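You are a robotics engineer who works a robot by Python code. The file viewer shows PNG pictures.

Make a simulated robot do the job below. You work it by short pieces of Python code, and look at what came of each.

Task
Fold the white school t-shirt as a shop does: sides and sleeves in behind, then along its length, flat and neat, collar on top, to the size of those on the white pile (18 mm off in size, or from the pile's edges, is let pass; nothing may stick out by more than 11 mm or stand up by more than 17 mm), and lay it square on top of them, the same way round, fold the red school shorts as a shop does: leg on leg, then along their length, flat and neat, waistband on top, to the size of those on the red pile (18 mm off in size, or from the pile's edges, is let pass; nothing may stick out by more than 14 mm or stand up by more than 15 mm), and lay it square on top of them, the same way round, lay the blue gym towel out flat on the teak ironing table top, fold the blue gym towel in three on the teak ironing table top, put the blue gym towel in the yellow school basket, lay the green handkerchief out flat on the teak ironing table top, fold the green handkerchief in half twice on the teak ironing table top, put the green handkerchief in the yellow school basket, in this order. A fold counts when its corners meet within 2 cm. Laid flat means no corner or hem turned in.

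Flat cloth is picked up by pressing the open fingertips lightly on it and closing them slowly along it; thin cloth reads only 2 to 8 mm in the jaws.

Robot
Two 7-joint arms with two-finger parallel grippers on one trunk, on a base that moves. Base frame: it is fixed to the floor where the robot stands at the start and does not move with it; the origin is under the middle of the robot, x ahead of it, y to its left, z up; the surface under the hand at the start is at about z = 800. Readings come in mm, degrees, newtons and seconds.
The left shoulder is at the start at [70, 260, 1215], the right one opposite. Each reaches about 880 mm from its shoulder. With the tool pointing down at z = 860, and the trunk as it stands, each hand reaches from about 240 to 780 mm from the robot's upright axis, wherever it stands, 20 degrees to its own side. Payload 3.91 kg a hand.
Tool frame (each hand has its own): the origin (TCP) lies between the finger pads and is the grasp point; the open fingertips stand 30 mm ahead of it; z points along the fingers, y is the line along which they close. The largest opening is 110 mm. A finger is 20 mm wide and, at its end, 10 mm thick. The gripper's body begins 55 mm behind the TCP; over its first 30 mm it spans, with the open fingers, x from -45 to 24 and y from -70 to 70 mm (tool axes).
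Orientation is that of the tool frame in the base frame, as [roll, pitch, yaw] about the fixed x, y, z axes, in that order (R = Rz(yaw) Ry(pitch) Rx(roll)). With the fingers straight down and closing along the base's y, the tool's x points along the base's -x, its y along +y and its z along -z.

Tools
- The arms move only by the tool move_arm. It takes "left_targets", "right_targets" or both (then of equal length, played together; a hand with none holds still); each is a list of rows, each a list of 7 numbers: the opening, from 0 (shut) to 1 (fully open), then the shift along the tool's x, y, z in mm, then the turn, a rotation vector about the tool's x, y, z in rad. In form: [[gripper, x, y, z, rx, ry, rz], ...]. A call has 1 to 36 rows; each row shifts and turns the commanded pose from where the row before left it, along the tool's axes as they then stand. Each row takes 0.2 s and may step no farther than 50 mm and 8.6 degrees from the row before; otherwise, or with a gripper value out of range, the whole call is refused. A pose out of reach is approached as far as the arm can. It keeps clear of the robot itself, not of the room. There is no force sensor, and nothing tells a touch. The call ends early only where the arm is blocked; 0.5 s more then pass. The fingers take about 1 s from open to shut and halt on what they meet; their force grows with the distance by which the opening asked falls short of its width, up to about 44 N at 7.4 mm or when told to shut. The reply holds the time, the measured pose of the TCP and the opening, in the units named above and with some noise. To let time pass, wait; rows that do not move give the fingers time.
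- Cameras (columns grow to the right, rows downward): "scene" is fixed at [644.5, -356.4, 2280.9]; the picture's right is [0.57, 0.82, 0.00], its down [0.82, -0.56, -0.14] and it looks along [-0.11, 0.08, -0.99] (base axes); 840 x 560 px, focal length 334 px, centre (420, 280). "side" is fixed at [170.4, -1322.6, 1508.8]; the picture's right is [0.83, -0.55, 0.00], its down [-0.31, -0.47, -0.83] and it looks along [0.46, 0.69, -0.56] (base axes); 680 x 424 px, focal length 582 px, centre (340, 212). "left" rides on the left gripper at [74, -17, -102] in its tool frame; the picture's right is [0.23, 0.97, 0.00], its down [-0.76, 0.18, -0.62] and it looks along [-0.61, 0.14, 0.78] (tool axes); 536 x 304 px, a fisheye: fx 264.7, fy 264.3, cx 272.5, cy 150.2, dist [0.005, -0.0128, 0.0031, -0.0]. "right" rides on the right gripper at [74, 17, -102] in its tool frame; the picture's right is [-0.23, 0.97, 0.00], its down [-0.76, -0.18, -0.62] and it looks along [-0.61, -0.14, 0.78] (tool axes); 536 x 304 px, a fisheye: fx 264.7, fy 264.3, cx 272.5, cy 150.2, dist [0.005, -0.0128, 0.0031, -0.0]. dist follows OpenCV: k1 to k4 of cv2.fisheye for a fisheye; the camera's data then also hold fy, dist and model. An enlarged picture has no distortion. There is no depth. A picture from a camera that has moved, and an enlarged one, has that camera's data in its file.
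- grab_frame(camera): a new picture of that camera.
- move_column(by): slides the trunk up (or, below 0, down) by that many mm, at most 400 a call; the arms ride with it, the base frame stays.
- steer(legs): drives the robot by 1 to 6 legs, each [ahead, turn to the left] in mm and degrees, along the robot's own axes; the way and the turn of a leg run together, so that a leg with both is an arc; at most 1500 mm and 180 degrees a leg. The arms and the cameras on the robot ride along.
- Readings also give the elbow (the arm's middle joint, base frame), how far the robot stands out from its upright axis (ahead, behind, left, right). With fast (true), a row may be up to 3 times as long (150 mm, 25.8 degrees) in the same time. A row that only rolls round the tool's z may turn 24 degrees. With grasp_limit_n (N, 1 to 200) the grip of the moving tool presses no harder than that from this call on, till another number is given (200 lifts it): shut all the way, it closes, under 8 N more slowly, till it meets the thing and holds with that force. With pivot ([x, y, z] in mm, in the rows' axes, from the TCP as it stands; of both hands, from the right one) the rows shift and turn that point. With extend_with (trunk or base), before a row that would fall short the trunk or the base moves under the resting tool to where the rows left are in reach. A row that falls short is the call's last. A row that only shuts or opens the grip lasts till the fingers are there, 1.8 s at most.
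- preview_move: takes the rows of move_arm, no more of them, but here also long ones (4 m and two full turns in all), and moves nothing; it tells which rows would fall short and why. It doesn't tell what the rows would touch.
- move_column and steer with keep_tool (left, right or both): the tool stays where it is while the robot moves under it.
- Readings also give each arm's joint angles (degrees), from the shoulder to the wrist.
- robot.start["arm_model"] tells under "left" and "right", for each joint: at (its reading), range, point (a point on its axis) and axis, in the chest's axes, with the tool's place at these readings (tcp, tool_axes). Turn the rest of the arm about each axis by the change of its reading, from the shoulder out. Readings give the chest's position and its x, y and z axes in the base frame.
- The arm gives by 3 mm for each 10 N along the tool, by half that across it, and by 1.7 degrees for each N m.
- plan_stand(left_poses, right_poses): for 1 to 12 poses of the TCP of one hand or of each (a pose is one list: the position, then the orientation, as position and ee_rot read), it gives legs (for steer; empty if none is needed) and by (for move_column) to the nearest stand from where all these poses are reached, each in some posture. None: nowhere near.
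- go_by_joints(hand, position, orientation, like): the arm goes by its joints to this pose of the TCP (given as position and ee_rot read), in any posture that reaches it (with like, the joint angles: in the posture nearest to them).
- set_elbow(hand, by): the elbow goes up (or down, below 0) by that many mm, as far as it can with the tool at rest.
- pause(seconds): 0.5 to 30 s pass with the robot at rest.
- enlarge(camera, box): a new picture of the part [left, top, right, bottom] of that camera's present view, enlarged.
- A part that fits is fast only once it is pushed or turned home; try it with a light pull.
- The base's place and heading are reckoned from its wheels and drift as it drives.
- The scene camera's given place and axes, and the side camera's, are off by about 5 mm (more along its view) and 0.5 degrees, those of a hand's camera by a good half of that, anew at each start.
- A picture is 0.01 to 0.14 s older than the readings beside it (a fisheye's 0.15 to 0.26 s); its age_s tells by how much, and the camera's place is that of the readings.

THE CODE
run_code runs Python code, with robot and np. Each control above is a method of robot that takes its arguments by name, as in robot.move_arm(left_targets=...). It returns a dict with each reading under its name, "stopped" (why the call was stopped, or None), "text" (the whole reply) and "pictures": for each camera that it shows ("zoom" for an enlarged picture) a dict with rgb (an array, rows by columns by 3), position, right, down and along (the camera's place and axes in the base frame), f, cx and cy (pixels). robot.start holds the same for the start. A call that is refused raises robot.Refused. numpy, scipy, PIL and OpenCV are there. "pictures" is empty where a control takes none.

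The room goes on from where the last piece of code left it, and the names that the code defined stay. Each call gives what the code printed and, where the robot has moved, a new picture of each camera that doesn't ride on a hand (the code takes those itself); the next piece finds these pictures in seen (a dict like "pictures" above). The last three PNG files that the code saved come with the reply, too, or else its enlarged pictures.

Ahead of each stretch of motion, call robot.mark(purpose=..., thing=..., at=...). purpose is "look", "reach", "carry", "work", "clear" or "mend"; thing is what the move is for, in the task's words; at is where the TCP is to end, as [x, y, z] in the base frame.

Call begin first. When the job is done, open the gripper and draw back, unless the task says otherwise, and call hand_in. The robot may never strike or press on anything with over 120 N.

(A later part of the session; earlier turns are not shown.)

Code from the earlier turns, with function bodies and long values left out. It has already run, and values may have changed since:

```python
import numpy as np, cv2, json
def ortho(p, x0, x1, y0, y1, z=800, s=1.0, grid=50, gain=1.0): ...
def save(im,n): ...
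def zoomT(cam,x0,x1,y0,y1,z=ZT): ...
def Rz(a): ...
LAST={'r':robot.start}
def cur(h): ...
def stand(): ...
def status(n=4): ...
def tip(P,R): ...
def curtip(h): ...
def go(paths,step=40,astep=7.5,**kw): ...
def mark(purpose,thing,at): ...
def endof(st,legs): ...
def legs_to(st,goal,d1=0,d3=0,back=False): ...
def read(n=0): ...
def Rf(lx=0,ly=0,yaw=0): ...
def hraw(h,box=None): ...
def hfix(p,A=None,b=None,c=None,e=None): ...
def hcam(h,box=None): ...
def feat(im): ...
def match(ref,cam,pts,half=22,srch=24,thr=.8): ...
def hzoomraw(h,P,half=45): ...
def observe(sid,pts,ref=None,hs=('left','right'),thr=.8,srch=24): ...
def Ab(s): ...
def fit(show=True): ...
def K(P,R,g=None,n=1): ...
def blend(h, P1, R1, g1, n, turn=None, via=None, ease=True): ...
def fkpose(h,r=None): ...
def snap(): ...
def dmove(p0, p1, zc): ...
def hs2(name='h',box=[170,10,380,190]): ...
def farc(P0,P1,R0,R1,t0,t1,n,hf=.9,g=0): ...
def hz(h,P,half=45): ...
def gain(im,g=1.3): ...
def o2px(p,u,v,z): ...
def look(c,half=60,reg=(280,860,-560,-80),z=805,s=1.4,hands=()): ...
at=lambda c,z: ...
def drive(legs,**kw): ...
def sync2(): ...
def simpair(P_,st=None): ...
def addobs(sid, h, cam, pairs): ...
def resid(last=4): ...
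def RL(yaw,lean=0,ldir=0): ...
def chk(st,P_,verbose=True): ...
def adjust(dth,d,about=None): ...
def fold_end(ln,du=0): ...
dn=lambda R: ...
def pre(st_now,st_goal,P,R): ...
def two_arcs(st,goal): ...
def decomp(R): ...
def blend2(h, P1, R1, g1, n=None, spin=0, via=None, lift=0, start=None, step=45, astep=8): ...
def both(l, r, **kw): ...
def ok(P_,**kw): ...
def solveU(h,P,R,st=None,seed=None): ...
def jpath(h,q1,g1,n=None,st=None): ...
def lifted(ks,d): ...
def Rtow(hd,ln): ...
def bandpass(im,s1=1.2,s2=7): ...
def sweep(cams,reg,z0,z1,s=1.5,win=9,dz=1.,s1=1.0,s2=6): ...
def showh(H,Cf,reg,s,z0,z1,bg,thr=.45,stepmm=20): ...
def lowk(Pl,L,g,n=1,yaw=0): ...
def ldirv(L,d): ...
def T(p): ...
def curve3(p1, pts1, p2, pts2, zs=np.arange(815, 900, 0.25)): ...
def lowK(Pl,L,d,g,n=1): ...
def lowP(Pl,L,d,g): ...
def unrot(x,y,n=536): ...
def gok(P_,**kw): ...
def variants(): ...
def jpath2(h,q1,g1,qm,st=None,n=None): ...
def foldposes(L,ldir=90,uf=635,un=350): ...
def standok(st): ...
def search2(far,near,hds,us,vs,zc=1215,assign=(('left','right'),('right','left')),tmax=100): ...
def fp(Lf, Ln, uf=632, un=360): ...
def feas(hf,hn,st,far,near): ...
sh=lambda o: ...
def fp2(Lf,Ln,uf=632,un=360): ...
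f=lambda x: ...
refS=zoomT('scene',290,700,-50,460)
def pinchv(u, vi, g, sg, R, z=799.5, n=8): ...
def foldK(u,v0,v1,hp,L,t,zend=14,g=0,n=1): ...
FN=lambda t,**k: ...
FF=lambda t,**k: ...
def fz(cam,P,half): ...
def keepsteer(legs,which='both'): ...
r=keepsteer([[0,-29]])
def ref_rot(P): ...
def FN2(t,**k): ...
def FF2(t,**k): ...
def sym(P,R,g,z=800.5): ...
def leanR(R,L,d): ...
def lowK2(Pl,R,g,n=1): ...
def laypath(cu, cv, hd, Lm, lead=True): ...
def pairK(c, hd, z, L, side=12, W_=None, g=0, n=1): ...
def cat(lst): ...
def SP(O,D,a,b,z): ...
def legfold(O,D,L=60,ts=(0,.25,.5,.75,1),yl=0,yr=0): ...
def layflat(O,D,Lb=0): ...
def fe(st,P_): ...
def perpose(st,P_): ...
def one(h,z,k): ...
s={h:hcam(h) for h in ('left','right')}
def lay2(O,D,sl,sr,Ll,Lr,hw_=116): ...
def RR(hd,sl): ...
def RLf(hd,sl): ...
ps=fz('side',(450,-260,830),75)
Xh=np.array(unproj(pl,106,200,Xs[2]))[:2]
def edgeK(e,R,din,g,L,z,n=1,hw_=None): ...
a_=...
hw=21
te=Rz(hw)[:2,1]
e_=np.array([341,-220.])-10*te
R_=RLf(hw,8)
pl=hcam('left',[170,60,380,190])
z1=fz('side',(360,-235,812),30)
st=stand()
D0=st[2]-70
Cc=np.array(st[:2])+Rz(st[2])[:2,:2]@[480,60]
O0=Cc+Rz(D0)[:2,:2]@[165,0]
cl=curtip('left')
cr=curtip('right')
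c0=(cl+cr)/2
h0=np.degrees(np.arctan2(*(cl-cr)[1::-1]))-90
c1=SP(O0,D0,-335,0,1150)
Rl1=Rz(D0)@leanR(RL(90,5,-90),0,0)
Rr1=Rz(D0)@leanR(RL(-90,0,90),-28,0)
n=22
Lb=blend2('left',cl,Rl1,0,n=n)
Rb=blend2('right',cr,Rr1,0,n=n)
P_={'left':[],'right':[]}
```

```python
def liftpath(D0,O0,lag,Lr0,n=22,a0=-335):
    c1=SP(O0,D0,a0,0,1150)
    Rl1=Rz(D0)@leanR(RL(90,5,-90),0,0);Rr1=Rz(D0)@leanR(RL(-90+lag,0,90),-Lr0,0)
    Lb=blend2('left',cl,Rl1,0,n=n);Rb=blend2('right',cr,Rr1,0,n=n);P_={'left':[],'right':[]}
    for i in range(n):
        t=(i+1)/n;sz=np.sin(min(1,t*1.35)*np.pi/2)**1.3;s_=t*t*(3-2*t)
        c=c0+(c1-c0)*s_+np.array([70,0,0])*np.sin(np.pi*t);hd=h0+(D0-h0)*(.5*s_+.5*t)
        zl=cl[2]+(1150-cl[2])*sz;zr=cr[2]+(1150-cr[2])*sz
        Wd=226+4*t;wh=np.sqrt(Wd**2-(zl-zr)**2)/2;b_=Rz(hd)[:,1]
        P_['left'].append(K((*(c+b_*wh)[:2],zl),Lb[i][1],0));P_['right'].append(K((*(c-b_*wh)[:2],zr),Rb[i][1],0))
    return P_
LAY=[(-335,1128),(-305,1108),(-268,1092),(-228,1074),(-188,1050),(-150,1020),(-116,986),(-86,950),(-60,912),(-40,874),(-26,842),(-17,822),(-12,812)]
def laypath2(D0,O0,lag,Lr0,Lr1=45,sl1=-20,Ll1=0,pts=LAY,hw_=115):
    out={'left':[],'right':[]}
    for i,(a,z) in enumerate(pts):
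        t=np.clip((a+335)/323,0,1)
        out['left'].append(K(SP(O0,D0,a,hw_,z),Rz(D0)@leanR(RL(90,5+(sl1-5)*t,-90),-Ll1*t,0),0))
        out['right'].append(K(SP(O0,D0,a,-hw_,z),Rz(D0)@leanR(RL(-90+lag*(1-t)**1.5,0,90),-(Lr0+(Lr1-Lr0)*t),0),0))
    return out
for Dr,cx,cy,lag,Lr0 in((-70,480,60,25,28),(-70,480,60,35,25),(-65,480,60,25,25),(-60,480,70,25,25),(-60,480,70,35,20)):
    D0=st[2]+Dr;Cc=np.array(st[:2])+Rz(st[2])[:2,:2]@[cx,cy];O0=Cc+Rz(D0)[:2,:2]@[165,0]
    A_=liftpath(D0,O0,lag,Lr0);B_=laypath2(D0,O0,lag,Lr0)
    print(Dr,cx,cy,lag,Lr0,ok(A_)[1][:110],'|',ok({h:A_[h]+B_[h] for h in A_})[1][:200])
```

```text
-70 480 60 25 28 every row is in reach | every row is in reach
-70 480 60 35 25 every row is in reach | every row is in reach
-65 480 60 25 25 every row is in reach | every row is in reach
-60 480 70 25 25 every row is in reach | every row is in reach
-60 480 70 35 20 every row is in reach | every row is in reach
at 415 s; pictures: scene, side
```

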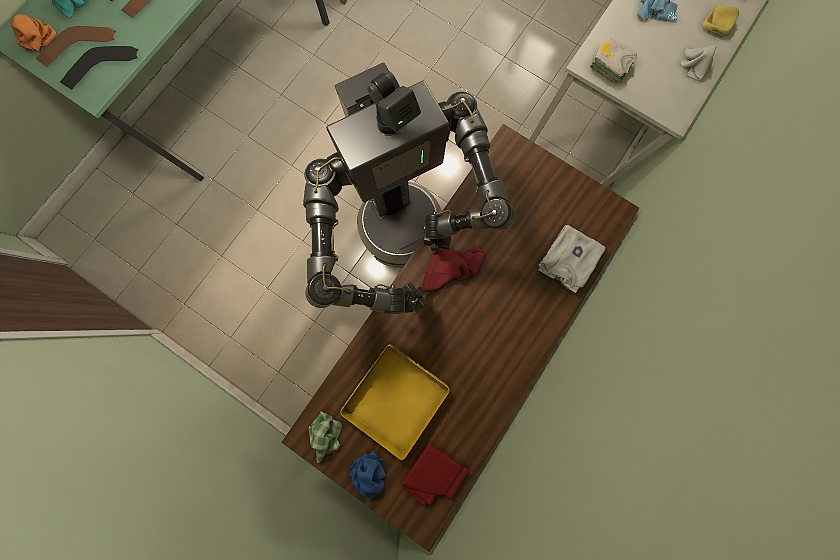

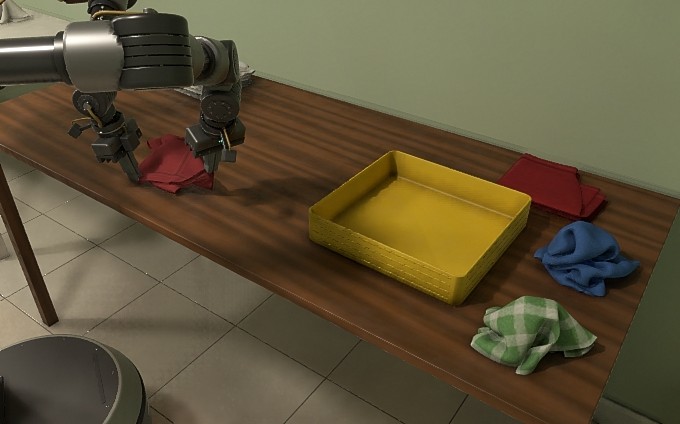

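```python
Dr,cx,cy,lag,Lr0=-70,480,60,25,28
D0=st[2]+Dr;Cc=np.array(st[:2])+Rz(st[2])[:2,:2]@[cx,cy];O0=Cc+Rz(D0)[:2,:2]@[165,0]
mark('mend','red school shorts',SP(O0,D0,-335,0,1180))
gok(liftpath(D0,O0,lag,Lr0))
drive([[85,0]]);status()
s={h:hcam(h,[110,0,430,230]) for h in ('left','right')}
save(np.hstack([gain(s['left']['rgb'],1.4),gain(s['right']['rgb'],1.4)]),'a')
cm=(curtip('left')+curtip('right'))/2
ps=fz('side',cm-[0,0,170],110);save(gain(ps['rgb'],1.7),'b')
```

```text
left tcp [ 671.8 -122.  1179.4] err [ 1.2 -0.7 -1.1] rerr 0.0 gap 2.0 q [ 138   23 -132   91  -71   48  -11] elb [ 546.   82. 1462.]
right tcp [ 439.4 -108.6 1177.4] err [ 0.9 -0.2 -0.6] rerr 0.0 gap 1.6 q [116  -6 -78 104 -61  23 171] elb [ 357. -462. 1381.]
t 422.7 stand [  81.2 -114.7  -26.7 1212.5]
at 423 s; pictures: scene, side, a.png, b.png
```

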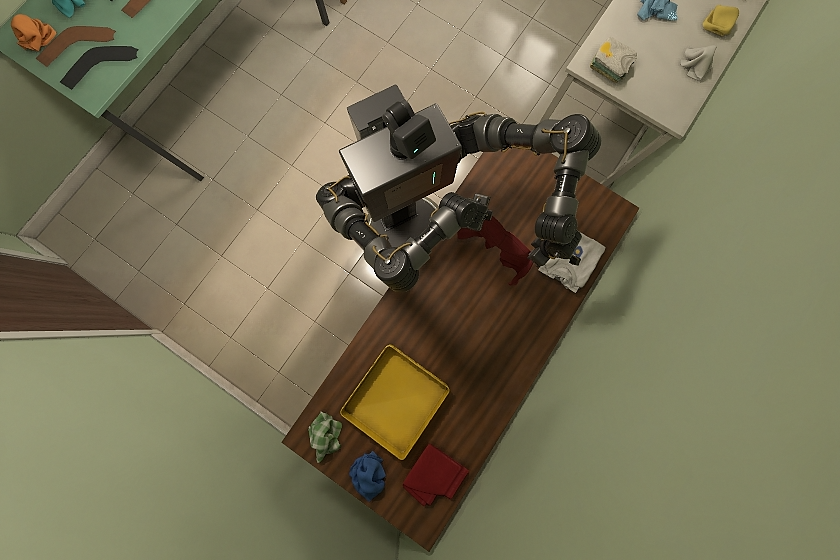

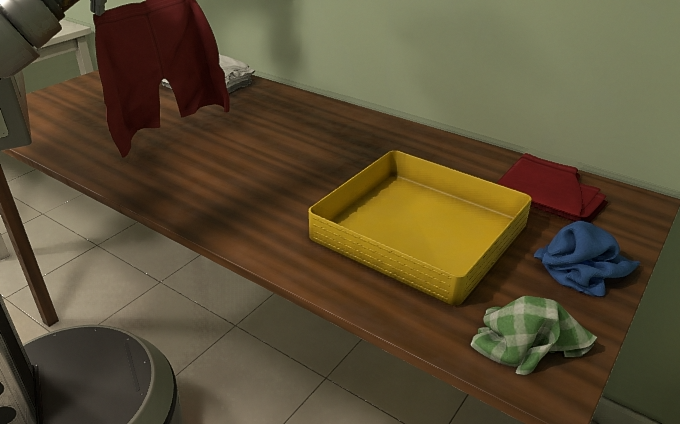

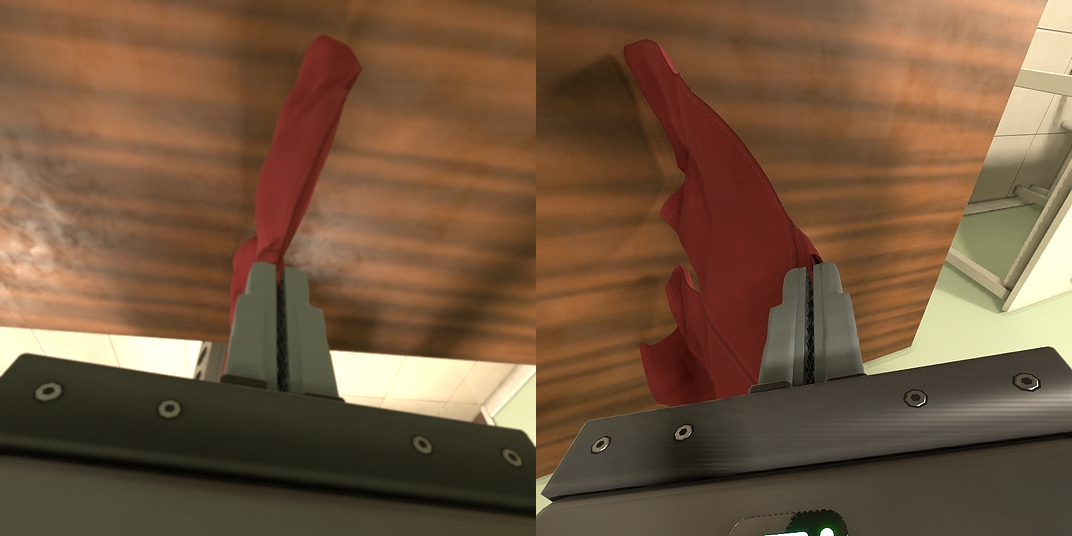

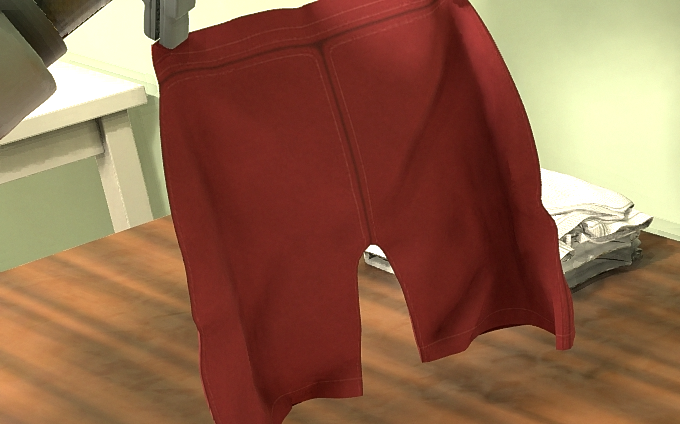

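```python
cl=curtip('left');cr=curtip('right');cm=(cl+cr)/2;D0=np.degrees(np.arctan2(*(cl-cr)[1::-1]))-90
O0=cm[:2]+Rz(D0)[:2,:2]@[335,0];print(D0,O0,np.linalg.norm(cl-cr))
LP=laypath2(D0,O0,lag,Lr0,hw_=116)
print(ok(LP)[1][:200])
mark('mend','red school shorts',(*O0,842))
gok({h:v[:6] for h,v in LP.items()});status()
ps=fz('side',SP(O0,D0,-260,0,860),110);save(gain(ps['rgb'],1.7),'b')
p=zoomT('scene',280,820,-560,-20);save(ortho(p,280,820,-560,-20,803,1.6,50,1.5),'c')
s={h:hcam(h,[110,0,430,230]) for h in ('left','right')}
save(np.hstack([gain(s['left']['rgb'],1.4),gain(s['right']['rgb'],1.4)]),'a')
```

```text
-96.64322680194418 [ 515.37 -440.39] 229.29646824573484
every row is in reach
left tcp [ 644.7 -308.1 1047.5] err [ 1.6 -3.9 -2.1] rerr 0.4 gap 2.0 q [ 120    3 -124   86  -62   23   12] elb [ 559.  -73. 1386.]
right tcp [ 416.4 -297.1 1044.8] err [ 1.  -0.9  1.1] rerr 0.2 gap 1.6 q [ 85  25 -72 124 -68  12 166] elb [ 285. -658. 1190.]
t 429.7 stand [  81.2 -113.7  -26.7 1211.8]
at 430 s; pictures: scene, side, b.png, c.png, a.png
```

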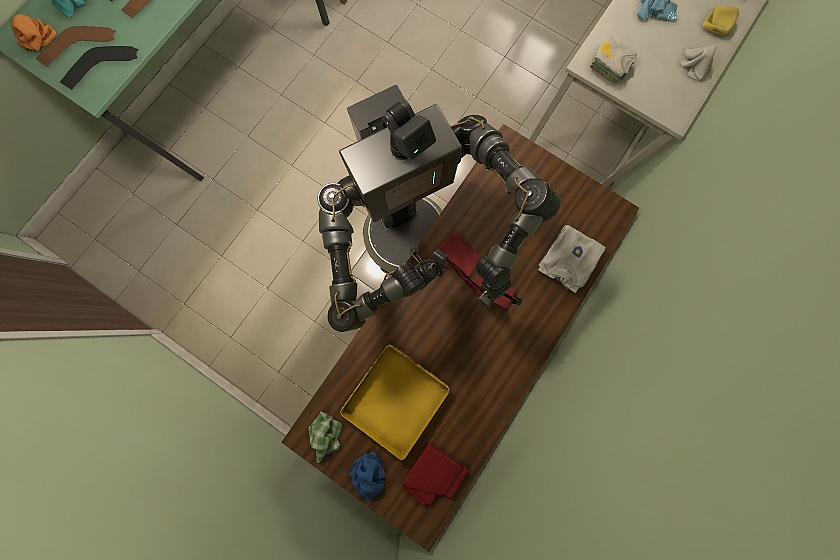

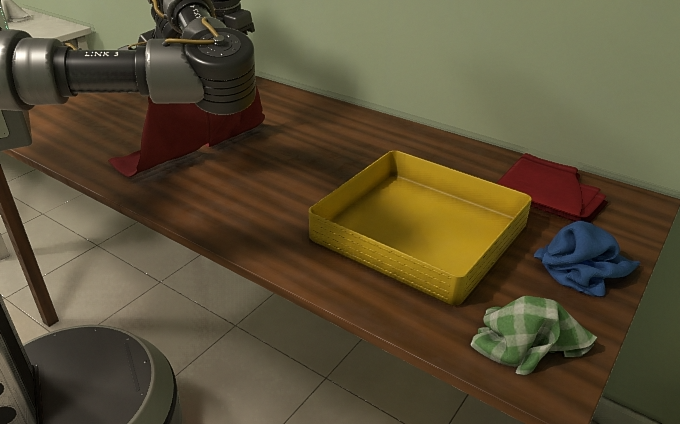

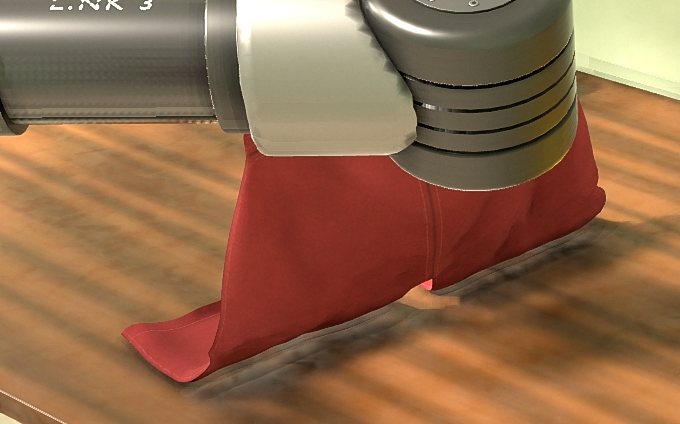

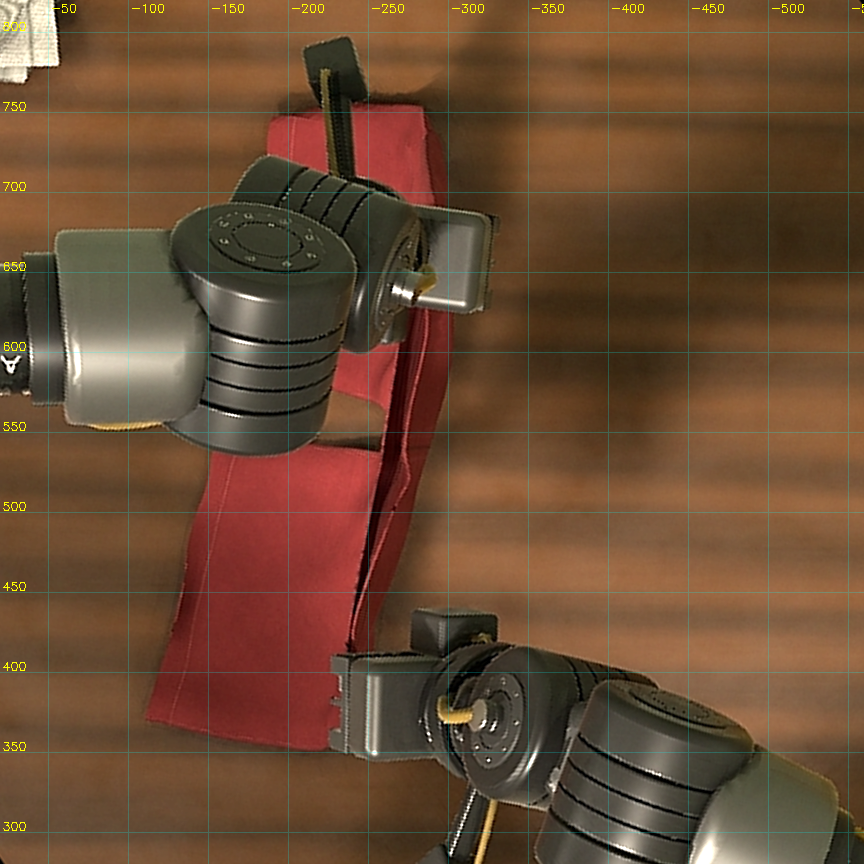

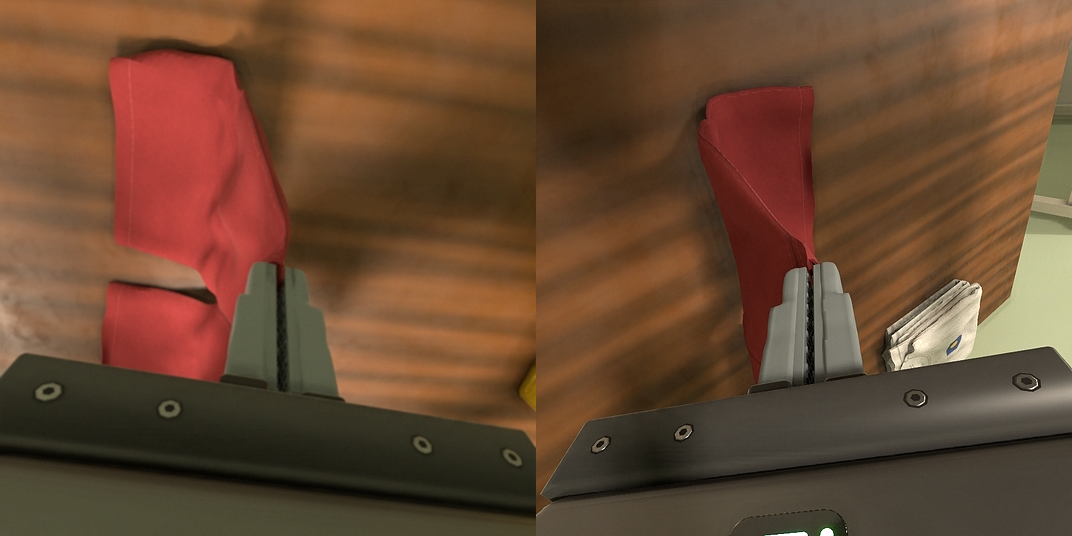

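```python
def rest(sl1,Ll1,ext=44,dD=-3):
    out={'left':[],'right':[]}
    pts=[(-112,996),(-76,966),(-44,932),(-18,896),(4,862),(19,836),(28,820),(32,812)]
    for i,(a,z) in enumerate(pts):
        t=(i+1)/len(pts);Dn=D0+dD*t;a=a+(ext-44)*t;Oc=SP(O0,D0,a,-8*t,0)[:2]
        out['left'].append(K(SP(Oc,Dn,0,116,z),Rz(Dn)@leanR(RL(90,-9.3+(sl1+9.3)*t,-90),-Ll1*t,0),0))
        out['right'].append(K(SP(Oc,Dn,0,-116,z),Rz(Dn)@leanR(RL(-90+7*(1-t)**1.5,0,90),-(37.7+(48-37.7)*t),0),0))
    return out
for sl1,Ll1 in((-20,0),(-28,0),(-35,0),(-30,-8),(-35,10)):
    print(sl1,Ll1,ok(rest(sl1,Ll1))[1][:260])
```

```text
-20 0 left hand would fall short: row 10 (row 10: joint 2 at its end (1 is at the shoulder); short by 13.0 mm and 0.0 degrees; no clear posture reaches the last pose from here; it does with the base 200.0 mm ahead and 0.0 to the left; it does with the tool turned by
-28 0 left hand would fall short: row 13 (row 13: the arm would meet the robot's body; short by 8.0 mm and 2.0 degrees; another posture of the arm reaches the last pose; with extend_with the robot looks for a place from which the rows are in reach)
-35 0 every row is in reach
-30 -8 every row is in reach
-35 10 left hand would fall short: row 9, 11, 12, 13 (row 9: joint 2, 5 at its end (1 is at the shoulder); short by 16.0 mm and 1.0 degrees; no clear posture reaches the last pose from here; it does with the tool turned by [-7.0, -11.0, -8.0] degrees about the base a
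at 430 s; pictures: scene, side
```

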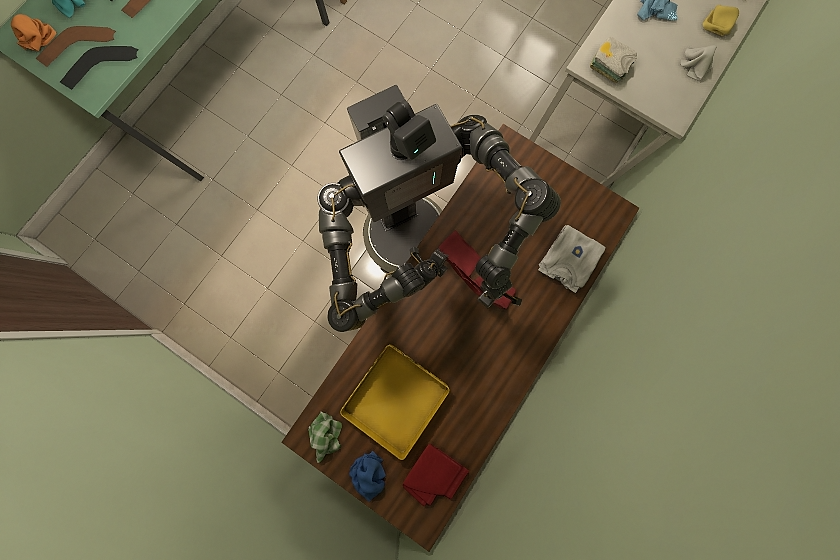

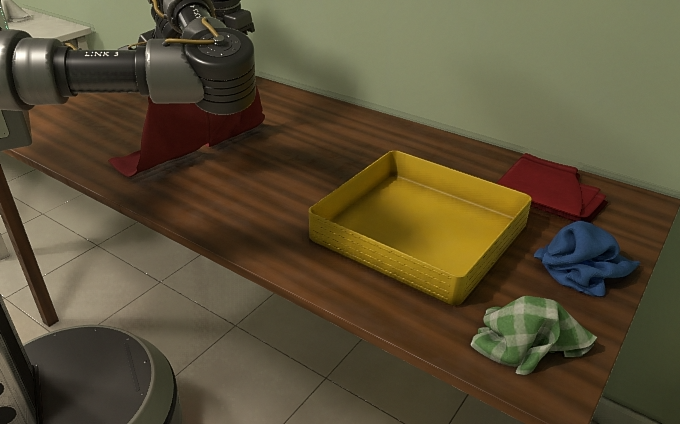

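```python
P_=rest(-33,-3)
if not ok(P_)[0]: P_=rest(-35,0)
gok(P_);status()
ps=fz('side',(520,-380,810),90);save(gain(ps['rgb'],1.7),'b')
p=zoomT('scene',280,820,-560,-20);save(ortho(p,280,820,-560,-20,803,1.6,50,1.5),'c')
s={h:hcam(h,[110,30,430,230]) for h in ('left','right')}
save(np.hstack([gain(s['left']['rgb'],1.4),gain(s['right']['rgb'],1.4)]),'a')
```

```text
left tcp [ 603.9 -487.8  835.4] err [ 1.7 -1.2 -1.7] rerr 0.3 gap 2.0 q [ 74 -24 -95  34 -65 -40 -21] elb [ 467. -218. 1120.]
right tcp [ 388.4 -474.1  831.6] err [ 2.8 -0.3 -0.5] rerr 0.3 gap 1.6 q [ 59  47 -80  99 -56  20 120] elb [ 127. -716. 1077.]
t 432.9 stand [  81.1 -113.7  -26.7 1212.9]
at 434 s; pictures: scene, side, b.png, c.png, a.png
```

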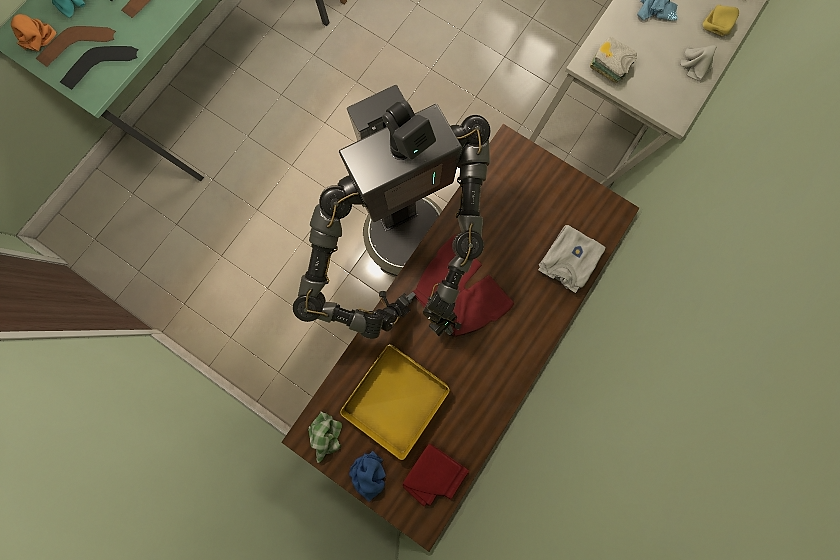

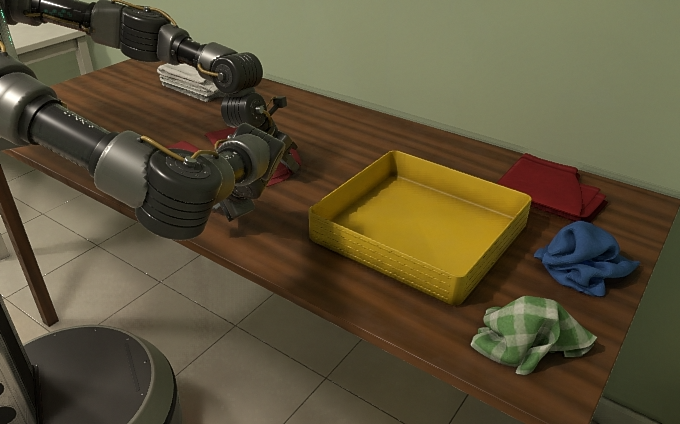

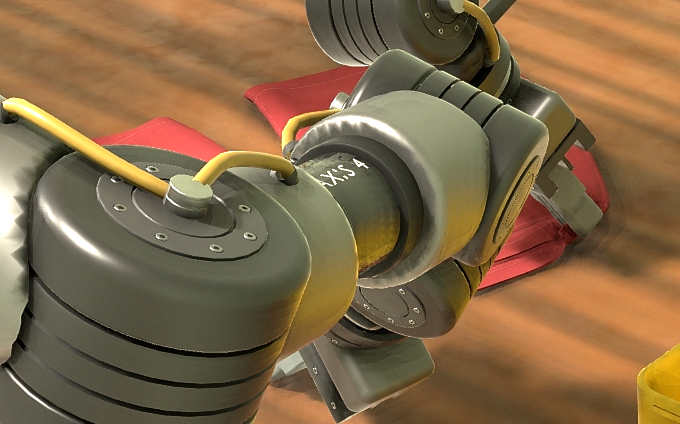

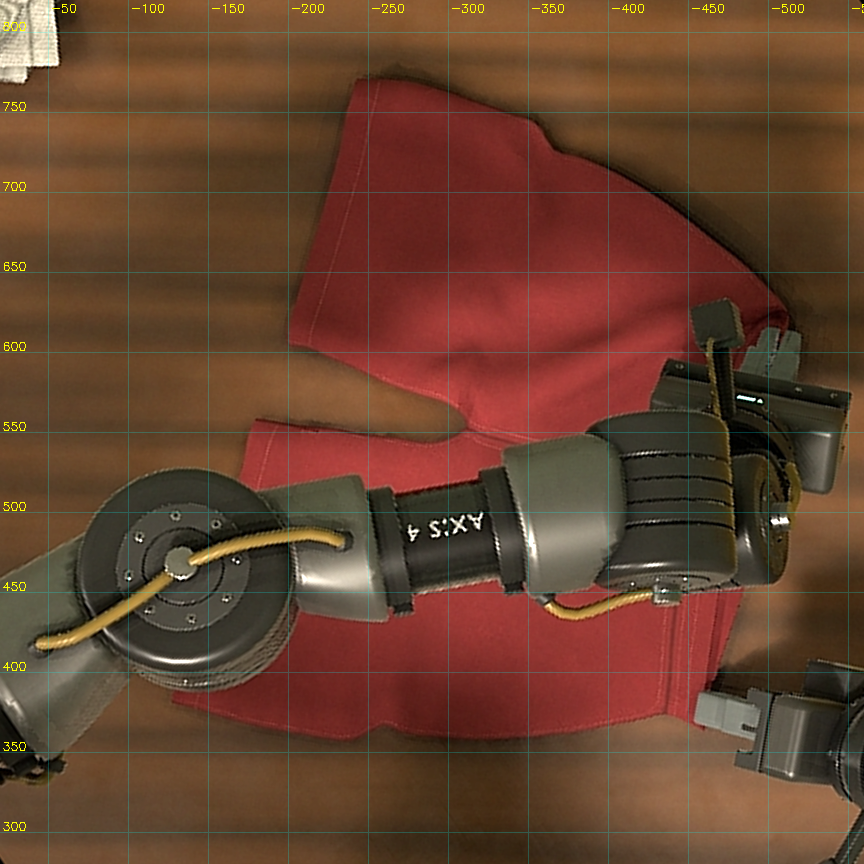

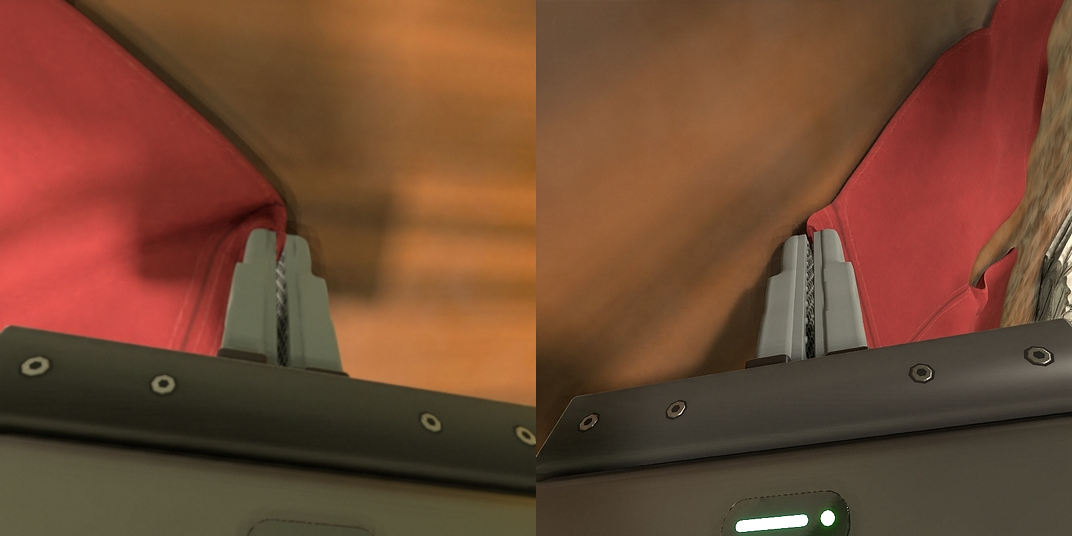

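```python
Dn=D0-3;av=Rz(Dn)[:,0];bv=Rz(Dn)[:,1]
cl=curtip('left');cr=curtip('right');Rl=cur('left')[1];Rr=cur('right')[1]
mark('clear','red school shorts',cl+[0,0,90])
L_=[K(cl+av*2,Rl,8),K(cl+av*5,Rl,16),K(cl+av*9,Rl,26),K(cl+av*14+[0,0,3],Rl,30),K(cl+av*16+[0,0,24],Rl,32),K(cl+av*10+[0,0,52],Rl,34)]
Pl=cr+[0,0,-1]
R_=[lowK2(Pl,Rr,8),lowK2(Pl,Rr,16),lowK2(Pl,Rr,24),lowK2(Pl+av*14+[0,0,1],Rr,26),lowK2(Pl+av*30+[0,0,14],Rr,28),lowK2(Pl+av*38+[0,0,44],leanR(Rr,6,Dn),30)]
gok({'left':L_,'right':R_});status()
p=zoomT('scene',280,820,-560,-20);save(ortho(p,280,820,-560,-20,803,1.6,50,1.5),'c')
s={h:hcam(h,[110,30,430,230]) for h in ('left','right')}
save(np.hstack([gain(s['left']['rgb'],1.4),gain(s['right']['rgb'],1.4)]),'a')
```

```text
left tcp [ 602.1 -497.7  887.5] err [ 1.6 -1.2 -1.6] rerr 0.2 gap 34.4 q [ 72 -22 -71  37 -68 -60 -33] elb [ 479. -210. 1119.]
right tcp [ 383.8 -498.5  885.8] err [ 2.3 -0.4 -1.5] rerr 0.1 gap 29.7 q [ 66  51 -78 105 -63  19 126] elb [ 121. -730. 1116.]
t 437.0 stand [  80.8 -114.3  -26.7 1213.9]
at 437 s; pictures: scene, side, c.png, a.png
```

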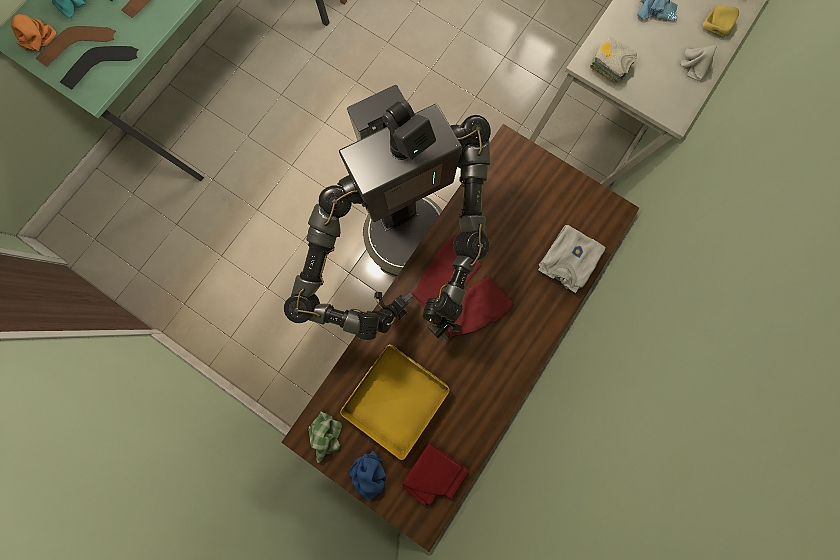

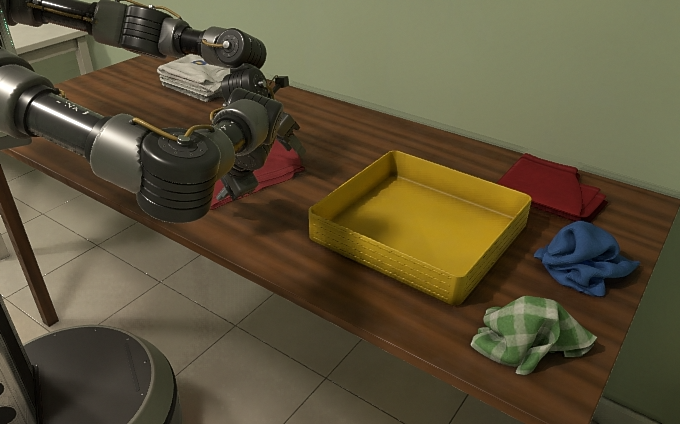

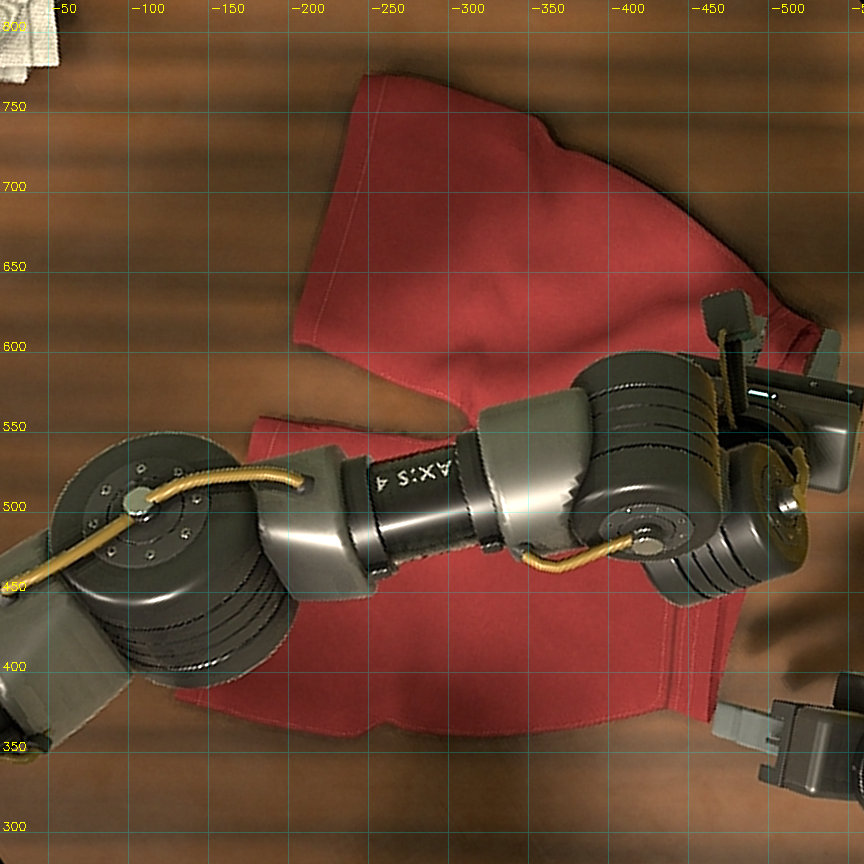

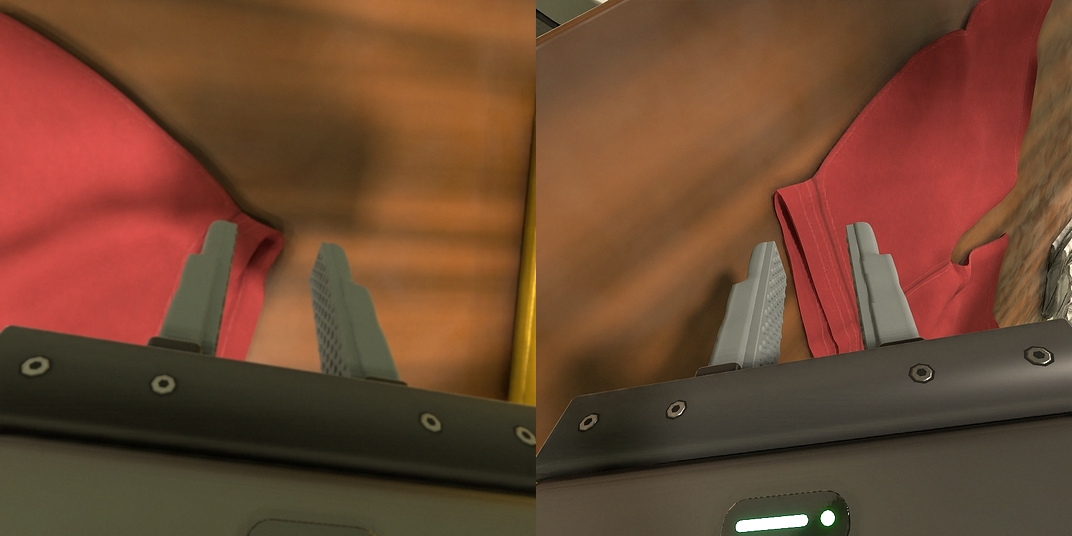

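```python
DS=-108;OS=np.array([492,-497.])+[8,9]
def fold3(t,h,L,pinch,end,hp,yaw):
    w=1-abs(2*t-1)**1.2;z=801+(hp*w if t<=.5 else 16+(hp-16)*w)
    P=np.array(pinch)+(np.array(end)-pinch)*t
    return K((*P,z),RL(yaw,L*min(1,t*1.1),DS+90),0)
pL=SP(OS,DS,-305,172,0)[:2];eLd=SP(OS,DS,-298,-190,0)[:2];pR=SP(OS,DS,-28,110,0)[:2];eRd=SP(OS,DS,-28,-101,0)[:2]
print(pL,eLd,pR,eRd)
st=stand()
def fw(st,d,dh=0,dz=0): return (st[0]+d*np.cos(np.radians(st[2]+dh/2)),st[1]+d*np.sin(np.radians(st[2]+dh/2)),st[2]+dh,st[3]+dz)
def FP(ts,Ll,Lr): return {'left':[fold3(t,'left',Ll,pL,eLd,148,DS+180) for t in ts],'right':[fold3(t,'right',Lr,pR,eRd,80,DS) for t in ts]}
for d in(0,40,80):
    for dz in(0,-90):
        P_=FP((0,.2,.45),55,58);P_['left'].insert(0,K(SP(OS,DS,-305,192,803),RL(DS+180,4,DS-90)));P_['right'].insert(0,K(SP(OS,DS,-28,130,803),RL(DS,4,DS-90)))
        print('start',d,dz,perpose(fw(st,d,0,dz),P_))
for d in(-160,-220,-280):
    for dz in(0,-90):
        print('end',d,dz,[perpose(fw(st,d,0,dz),FP((.45,.75,1),L,58)) for L in(45,55)])
```

```text
[ 757.83 -251.08] [ 411.39 -145.87] [ 613.27 -495.36] [ 412.6  -430.16]
start 0 0 {'left': '0333', 'right': '0333'}
start 0 -90 {'left': '3333', 'right': '3333'}
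start 40 0 {'left': '3333', 'right': '3333'}
start 40 -90 {'left': '3333', 'right': '3333'}
start 80 0 {'left': '3333', 'right': '3333'}
start 80 -90 {'left': '3332', 'right': '3333'}
end -160 0 [{'left': '330', 'right': '333'}, {'left': '330', 'right': '333'}]
end -160 -90 [{'left': '333', 'right': '333'}, {'left': '330', 'right': '333'}]
end -220 0 [{'left': '333', 'right': '333'}, {'left': '330', 'right': '333'}]
end -220 -90 [{'left': '333', 'right': '333'}, {'left': '333', 'right': '333'}]
end -280 0 [{'left': '333', 'right': '033'}, {'left': '333', 'right': '033'}]
end -280 -90 [{'left': '333', 'right': '333'}, {'left': '333', 'right': '333'}]
at 437 s; pictures: none, as the robot has not moved
```

```python
Rl=RL(DS+180,0,0);Rr=RL(DS,0,0)
hL=SP(OS,DS,-305,180,958);hR=SP(OS,DS,-28,120,958)
mark('reach','red school shorts',hL-[0,0,60])
for via in((700,-400,930),(680,-330,950),(640,-300,960)):
    P_=both(dict(P1=hL,R1=Rl,g1=38,via=via),dict(P1=hR,R1=Rr,g1=38,via=(440,-520,950)))
    o,t=ok(P_);print(o,t[:200],min(simpair(P_)))
    if o: break
gok(P_)
r=robot.move_column(by=-90);LAST['r']=r;sync2();status()
refS=zoomT('scene',280,820,-580,-60);save(ortho(refS,280,820,-580,-60,803,1.7,50,1.5),'c')
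s={h:hcam(h,[110,0,430,220]) for h in ('left','right')}
save(np.hstack([gain(s['left']['rgb'],1.4),gain(s['right']['rgb'],1.4)]),'a')
save(np.hstack([ortho(s['left'],660,820,-340,-200,804,3.5,10,1.5),ortho(s['right'],540,700,-570,-420,804,3.5,10,1.5)]),'b')
```

```text
False left hand would fall short: row 10, 11, 12, 13 (row 10: joint 6 at its end (1 is at the shoulder); short by 26.0 mm and 7.0 degrees; another posture of the arm reaches the last pose; with extend_with  59
False left hand would fall short: row 7, 8, 9, 10, 11, 12, 13 (row 7: joint 6 at its end (1 is at the shoulder); short by 4.0 mm and 1.0 degrees; another posture of the arm reaches the last pose; with exten 60
False left hand would fall short: row 6, 7, 8, 9, 10 (row 6: joint 6 at its end (1 is at the shoulder); short by 13.0 mm and 3.0 degrees; another posture of the arm reaches the last pose; with extend_with t 59
Traceback (most recent call last):
  File "code234", line 8, in <module>
    gok(P_)
    ~~~^^^^
  File "code119", line 3, in gok
    if not o: raise RuntimeError('preview: '+t[:400])
              ^^^^^^^^^^^^^^^^^^^^^^^^^^^^^^^^^^^^^^^
RuntimeError: preview: left hand would fall short: row 6, 7, 8, 9, 10 (row 6: joint 6 at its end (1 is at the shoulder); short by 13.0 mm and 3.0 degrees; another posture of the arm reaches the last pose; with extend_with the robot looks for a place from which the rows are in reach)
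at 437 s; pictures: scene, side
```

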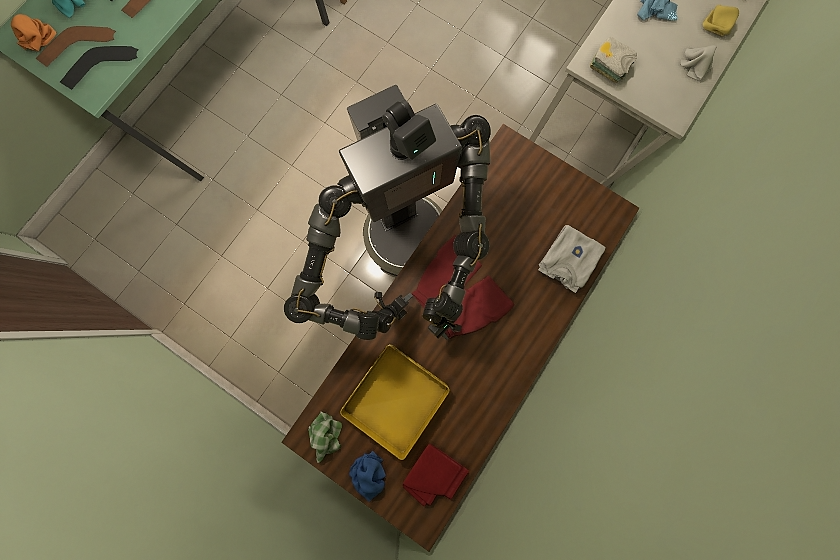

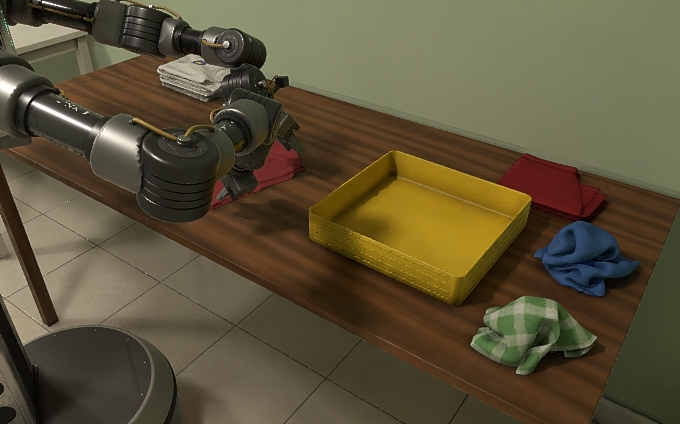

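```python
q1=solveU('left',hL,Rl);print(np.degrees(q1).round())
Rb=blend2('right',hR,Rr,38,via=(440,-520,950))
for mid,Rm in (((600,-380,930),RL(DS+120,15,-60)),((560,-330,950),RL(DS+130,10,-100)),((590,-400,950),RL(DS+110,20,-110)),((540,-380,960),RL(DS+110,10,-110))):
    a_=blend2('left',mid,Rm,36);b_=blend2('left',hL,Rl,38,start=(np.array(mid,float),Rm,36))
    print(mid,len(a_+b_),ok({'left':a_+b_})[1][:200])
```

```text
[ 106.    4. -133.   53.  -65.   37.   60.]
(600, -380, 930) 14 every row is in reach
(560, -330, 950) 15 every row is in reach
(590, -400, 950) 17 every row is in reach
(540, -380, 960) 16 every row is in reach
at 437 s; pictures: scene, side
```

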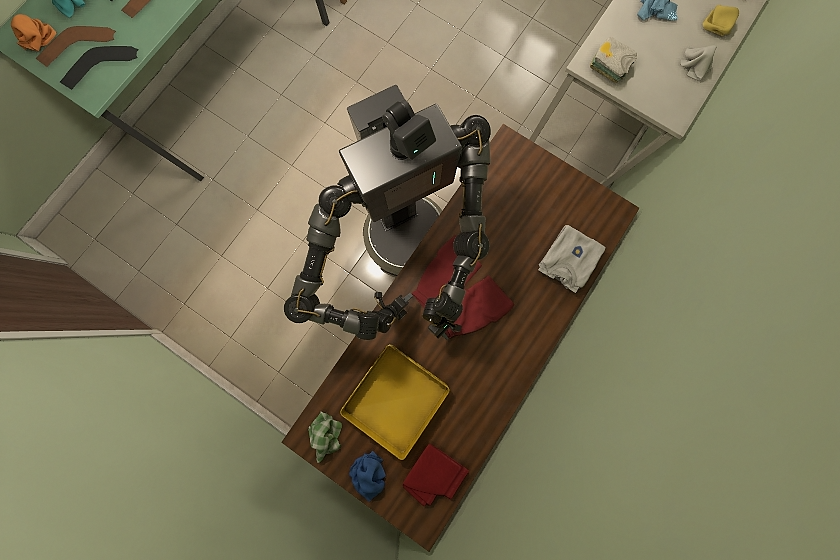

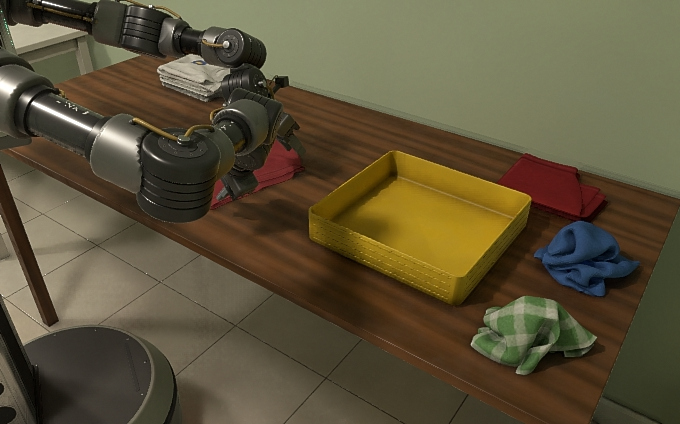

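```python
mid,Rm=(600,-380,930),RL(DS+120,15,-60)
L_=blend2('left',mid,Rm,36)+blend2('left',hL,Rl,38,start=(np.array(mid,float),Rm,36))
R_=blend2('right',hR,Rr,38,via=(420,-520,950),n=len(L_))
P_={'left':L_,'right':R_};print(min(simpair(P_)))
mark('reach','red school shorts',hL-[0,0,60])
gok(P_)
r=robot.move_column(by=-90);LAST['r']=r;sync2();status()
refS=zoomT('scene',280,820,-580,-60);save(ortho(refS,280,820,-580,-60,803,1.7,50,1.5),'c')
s={h:hcam(h,[110,0,430,220]) for h in ('left','right')}
save(np.hstack([gain(s['left']['rgb'],1.4),gain(s['right']['rgb'],1.4)]),'a')
save(np.hstack([ortho(s['left'],660,820,-340,-200,804,3.5,10,1.5),ortho(s['right'],540,700,-570,-420,804,3.5,10,1.5)]),'b')
```

```text
68
left tcp [ 766.  -255.2  897.3] err [ 0.1  0.1 -0.1] rerr 0.0 gap 37.5 q [ 103    4 -124   46  -74   32   52] elb [ 594.  -82. 1192.]
right tcp [ 624.7 -499.1  898.1] err [-0.8 -0.2  0.2] rerr 0.0 gap 37.0 q [ 105   -4 -128   50  -68   36   47] elb [ 377. -503. 1204.]
t 443.3 stand [  80.6 -113.9  -26.7 1123.6]
at 443 s; pictures: scene, side, c.png, a.png, b.png
```

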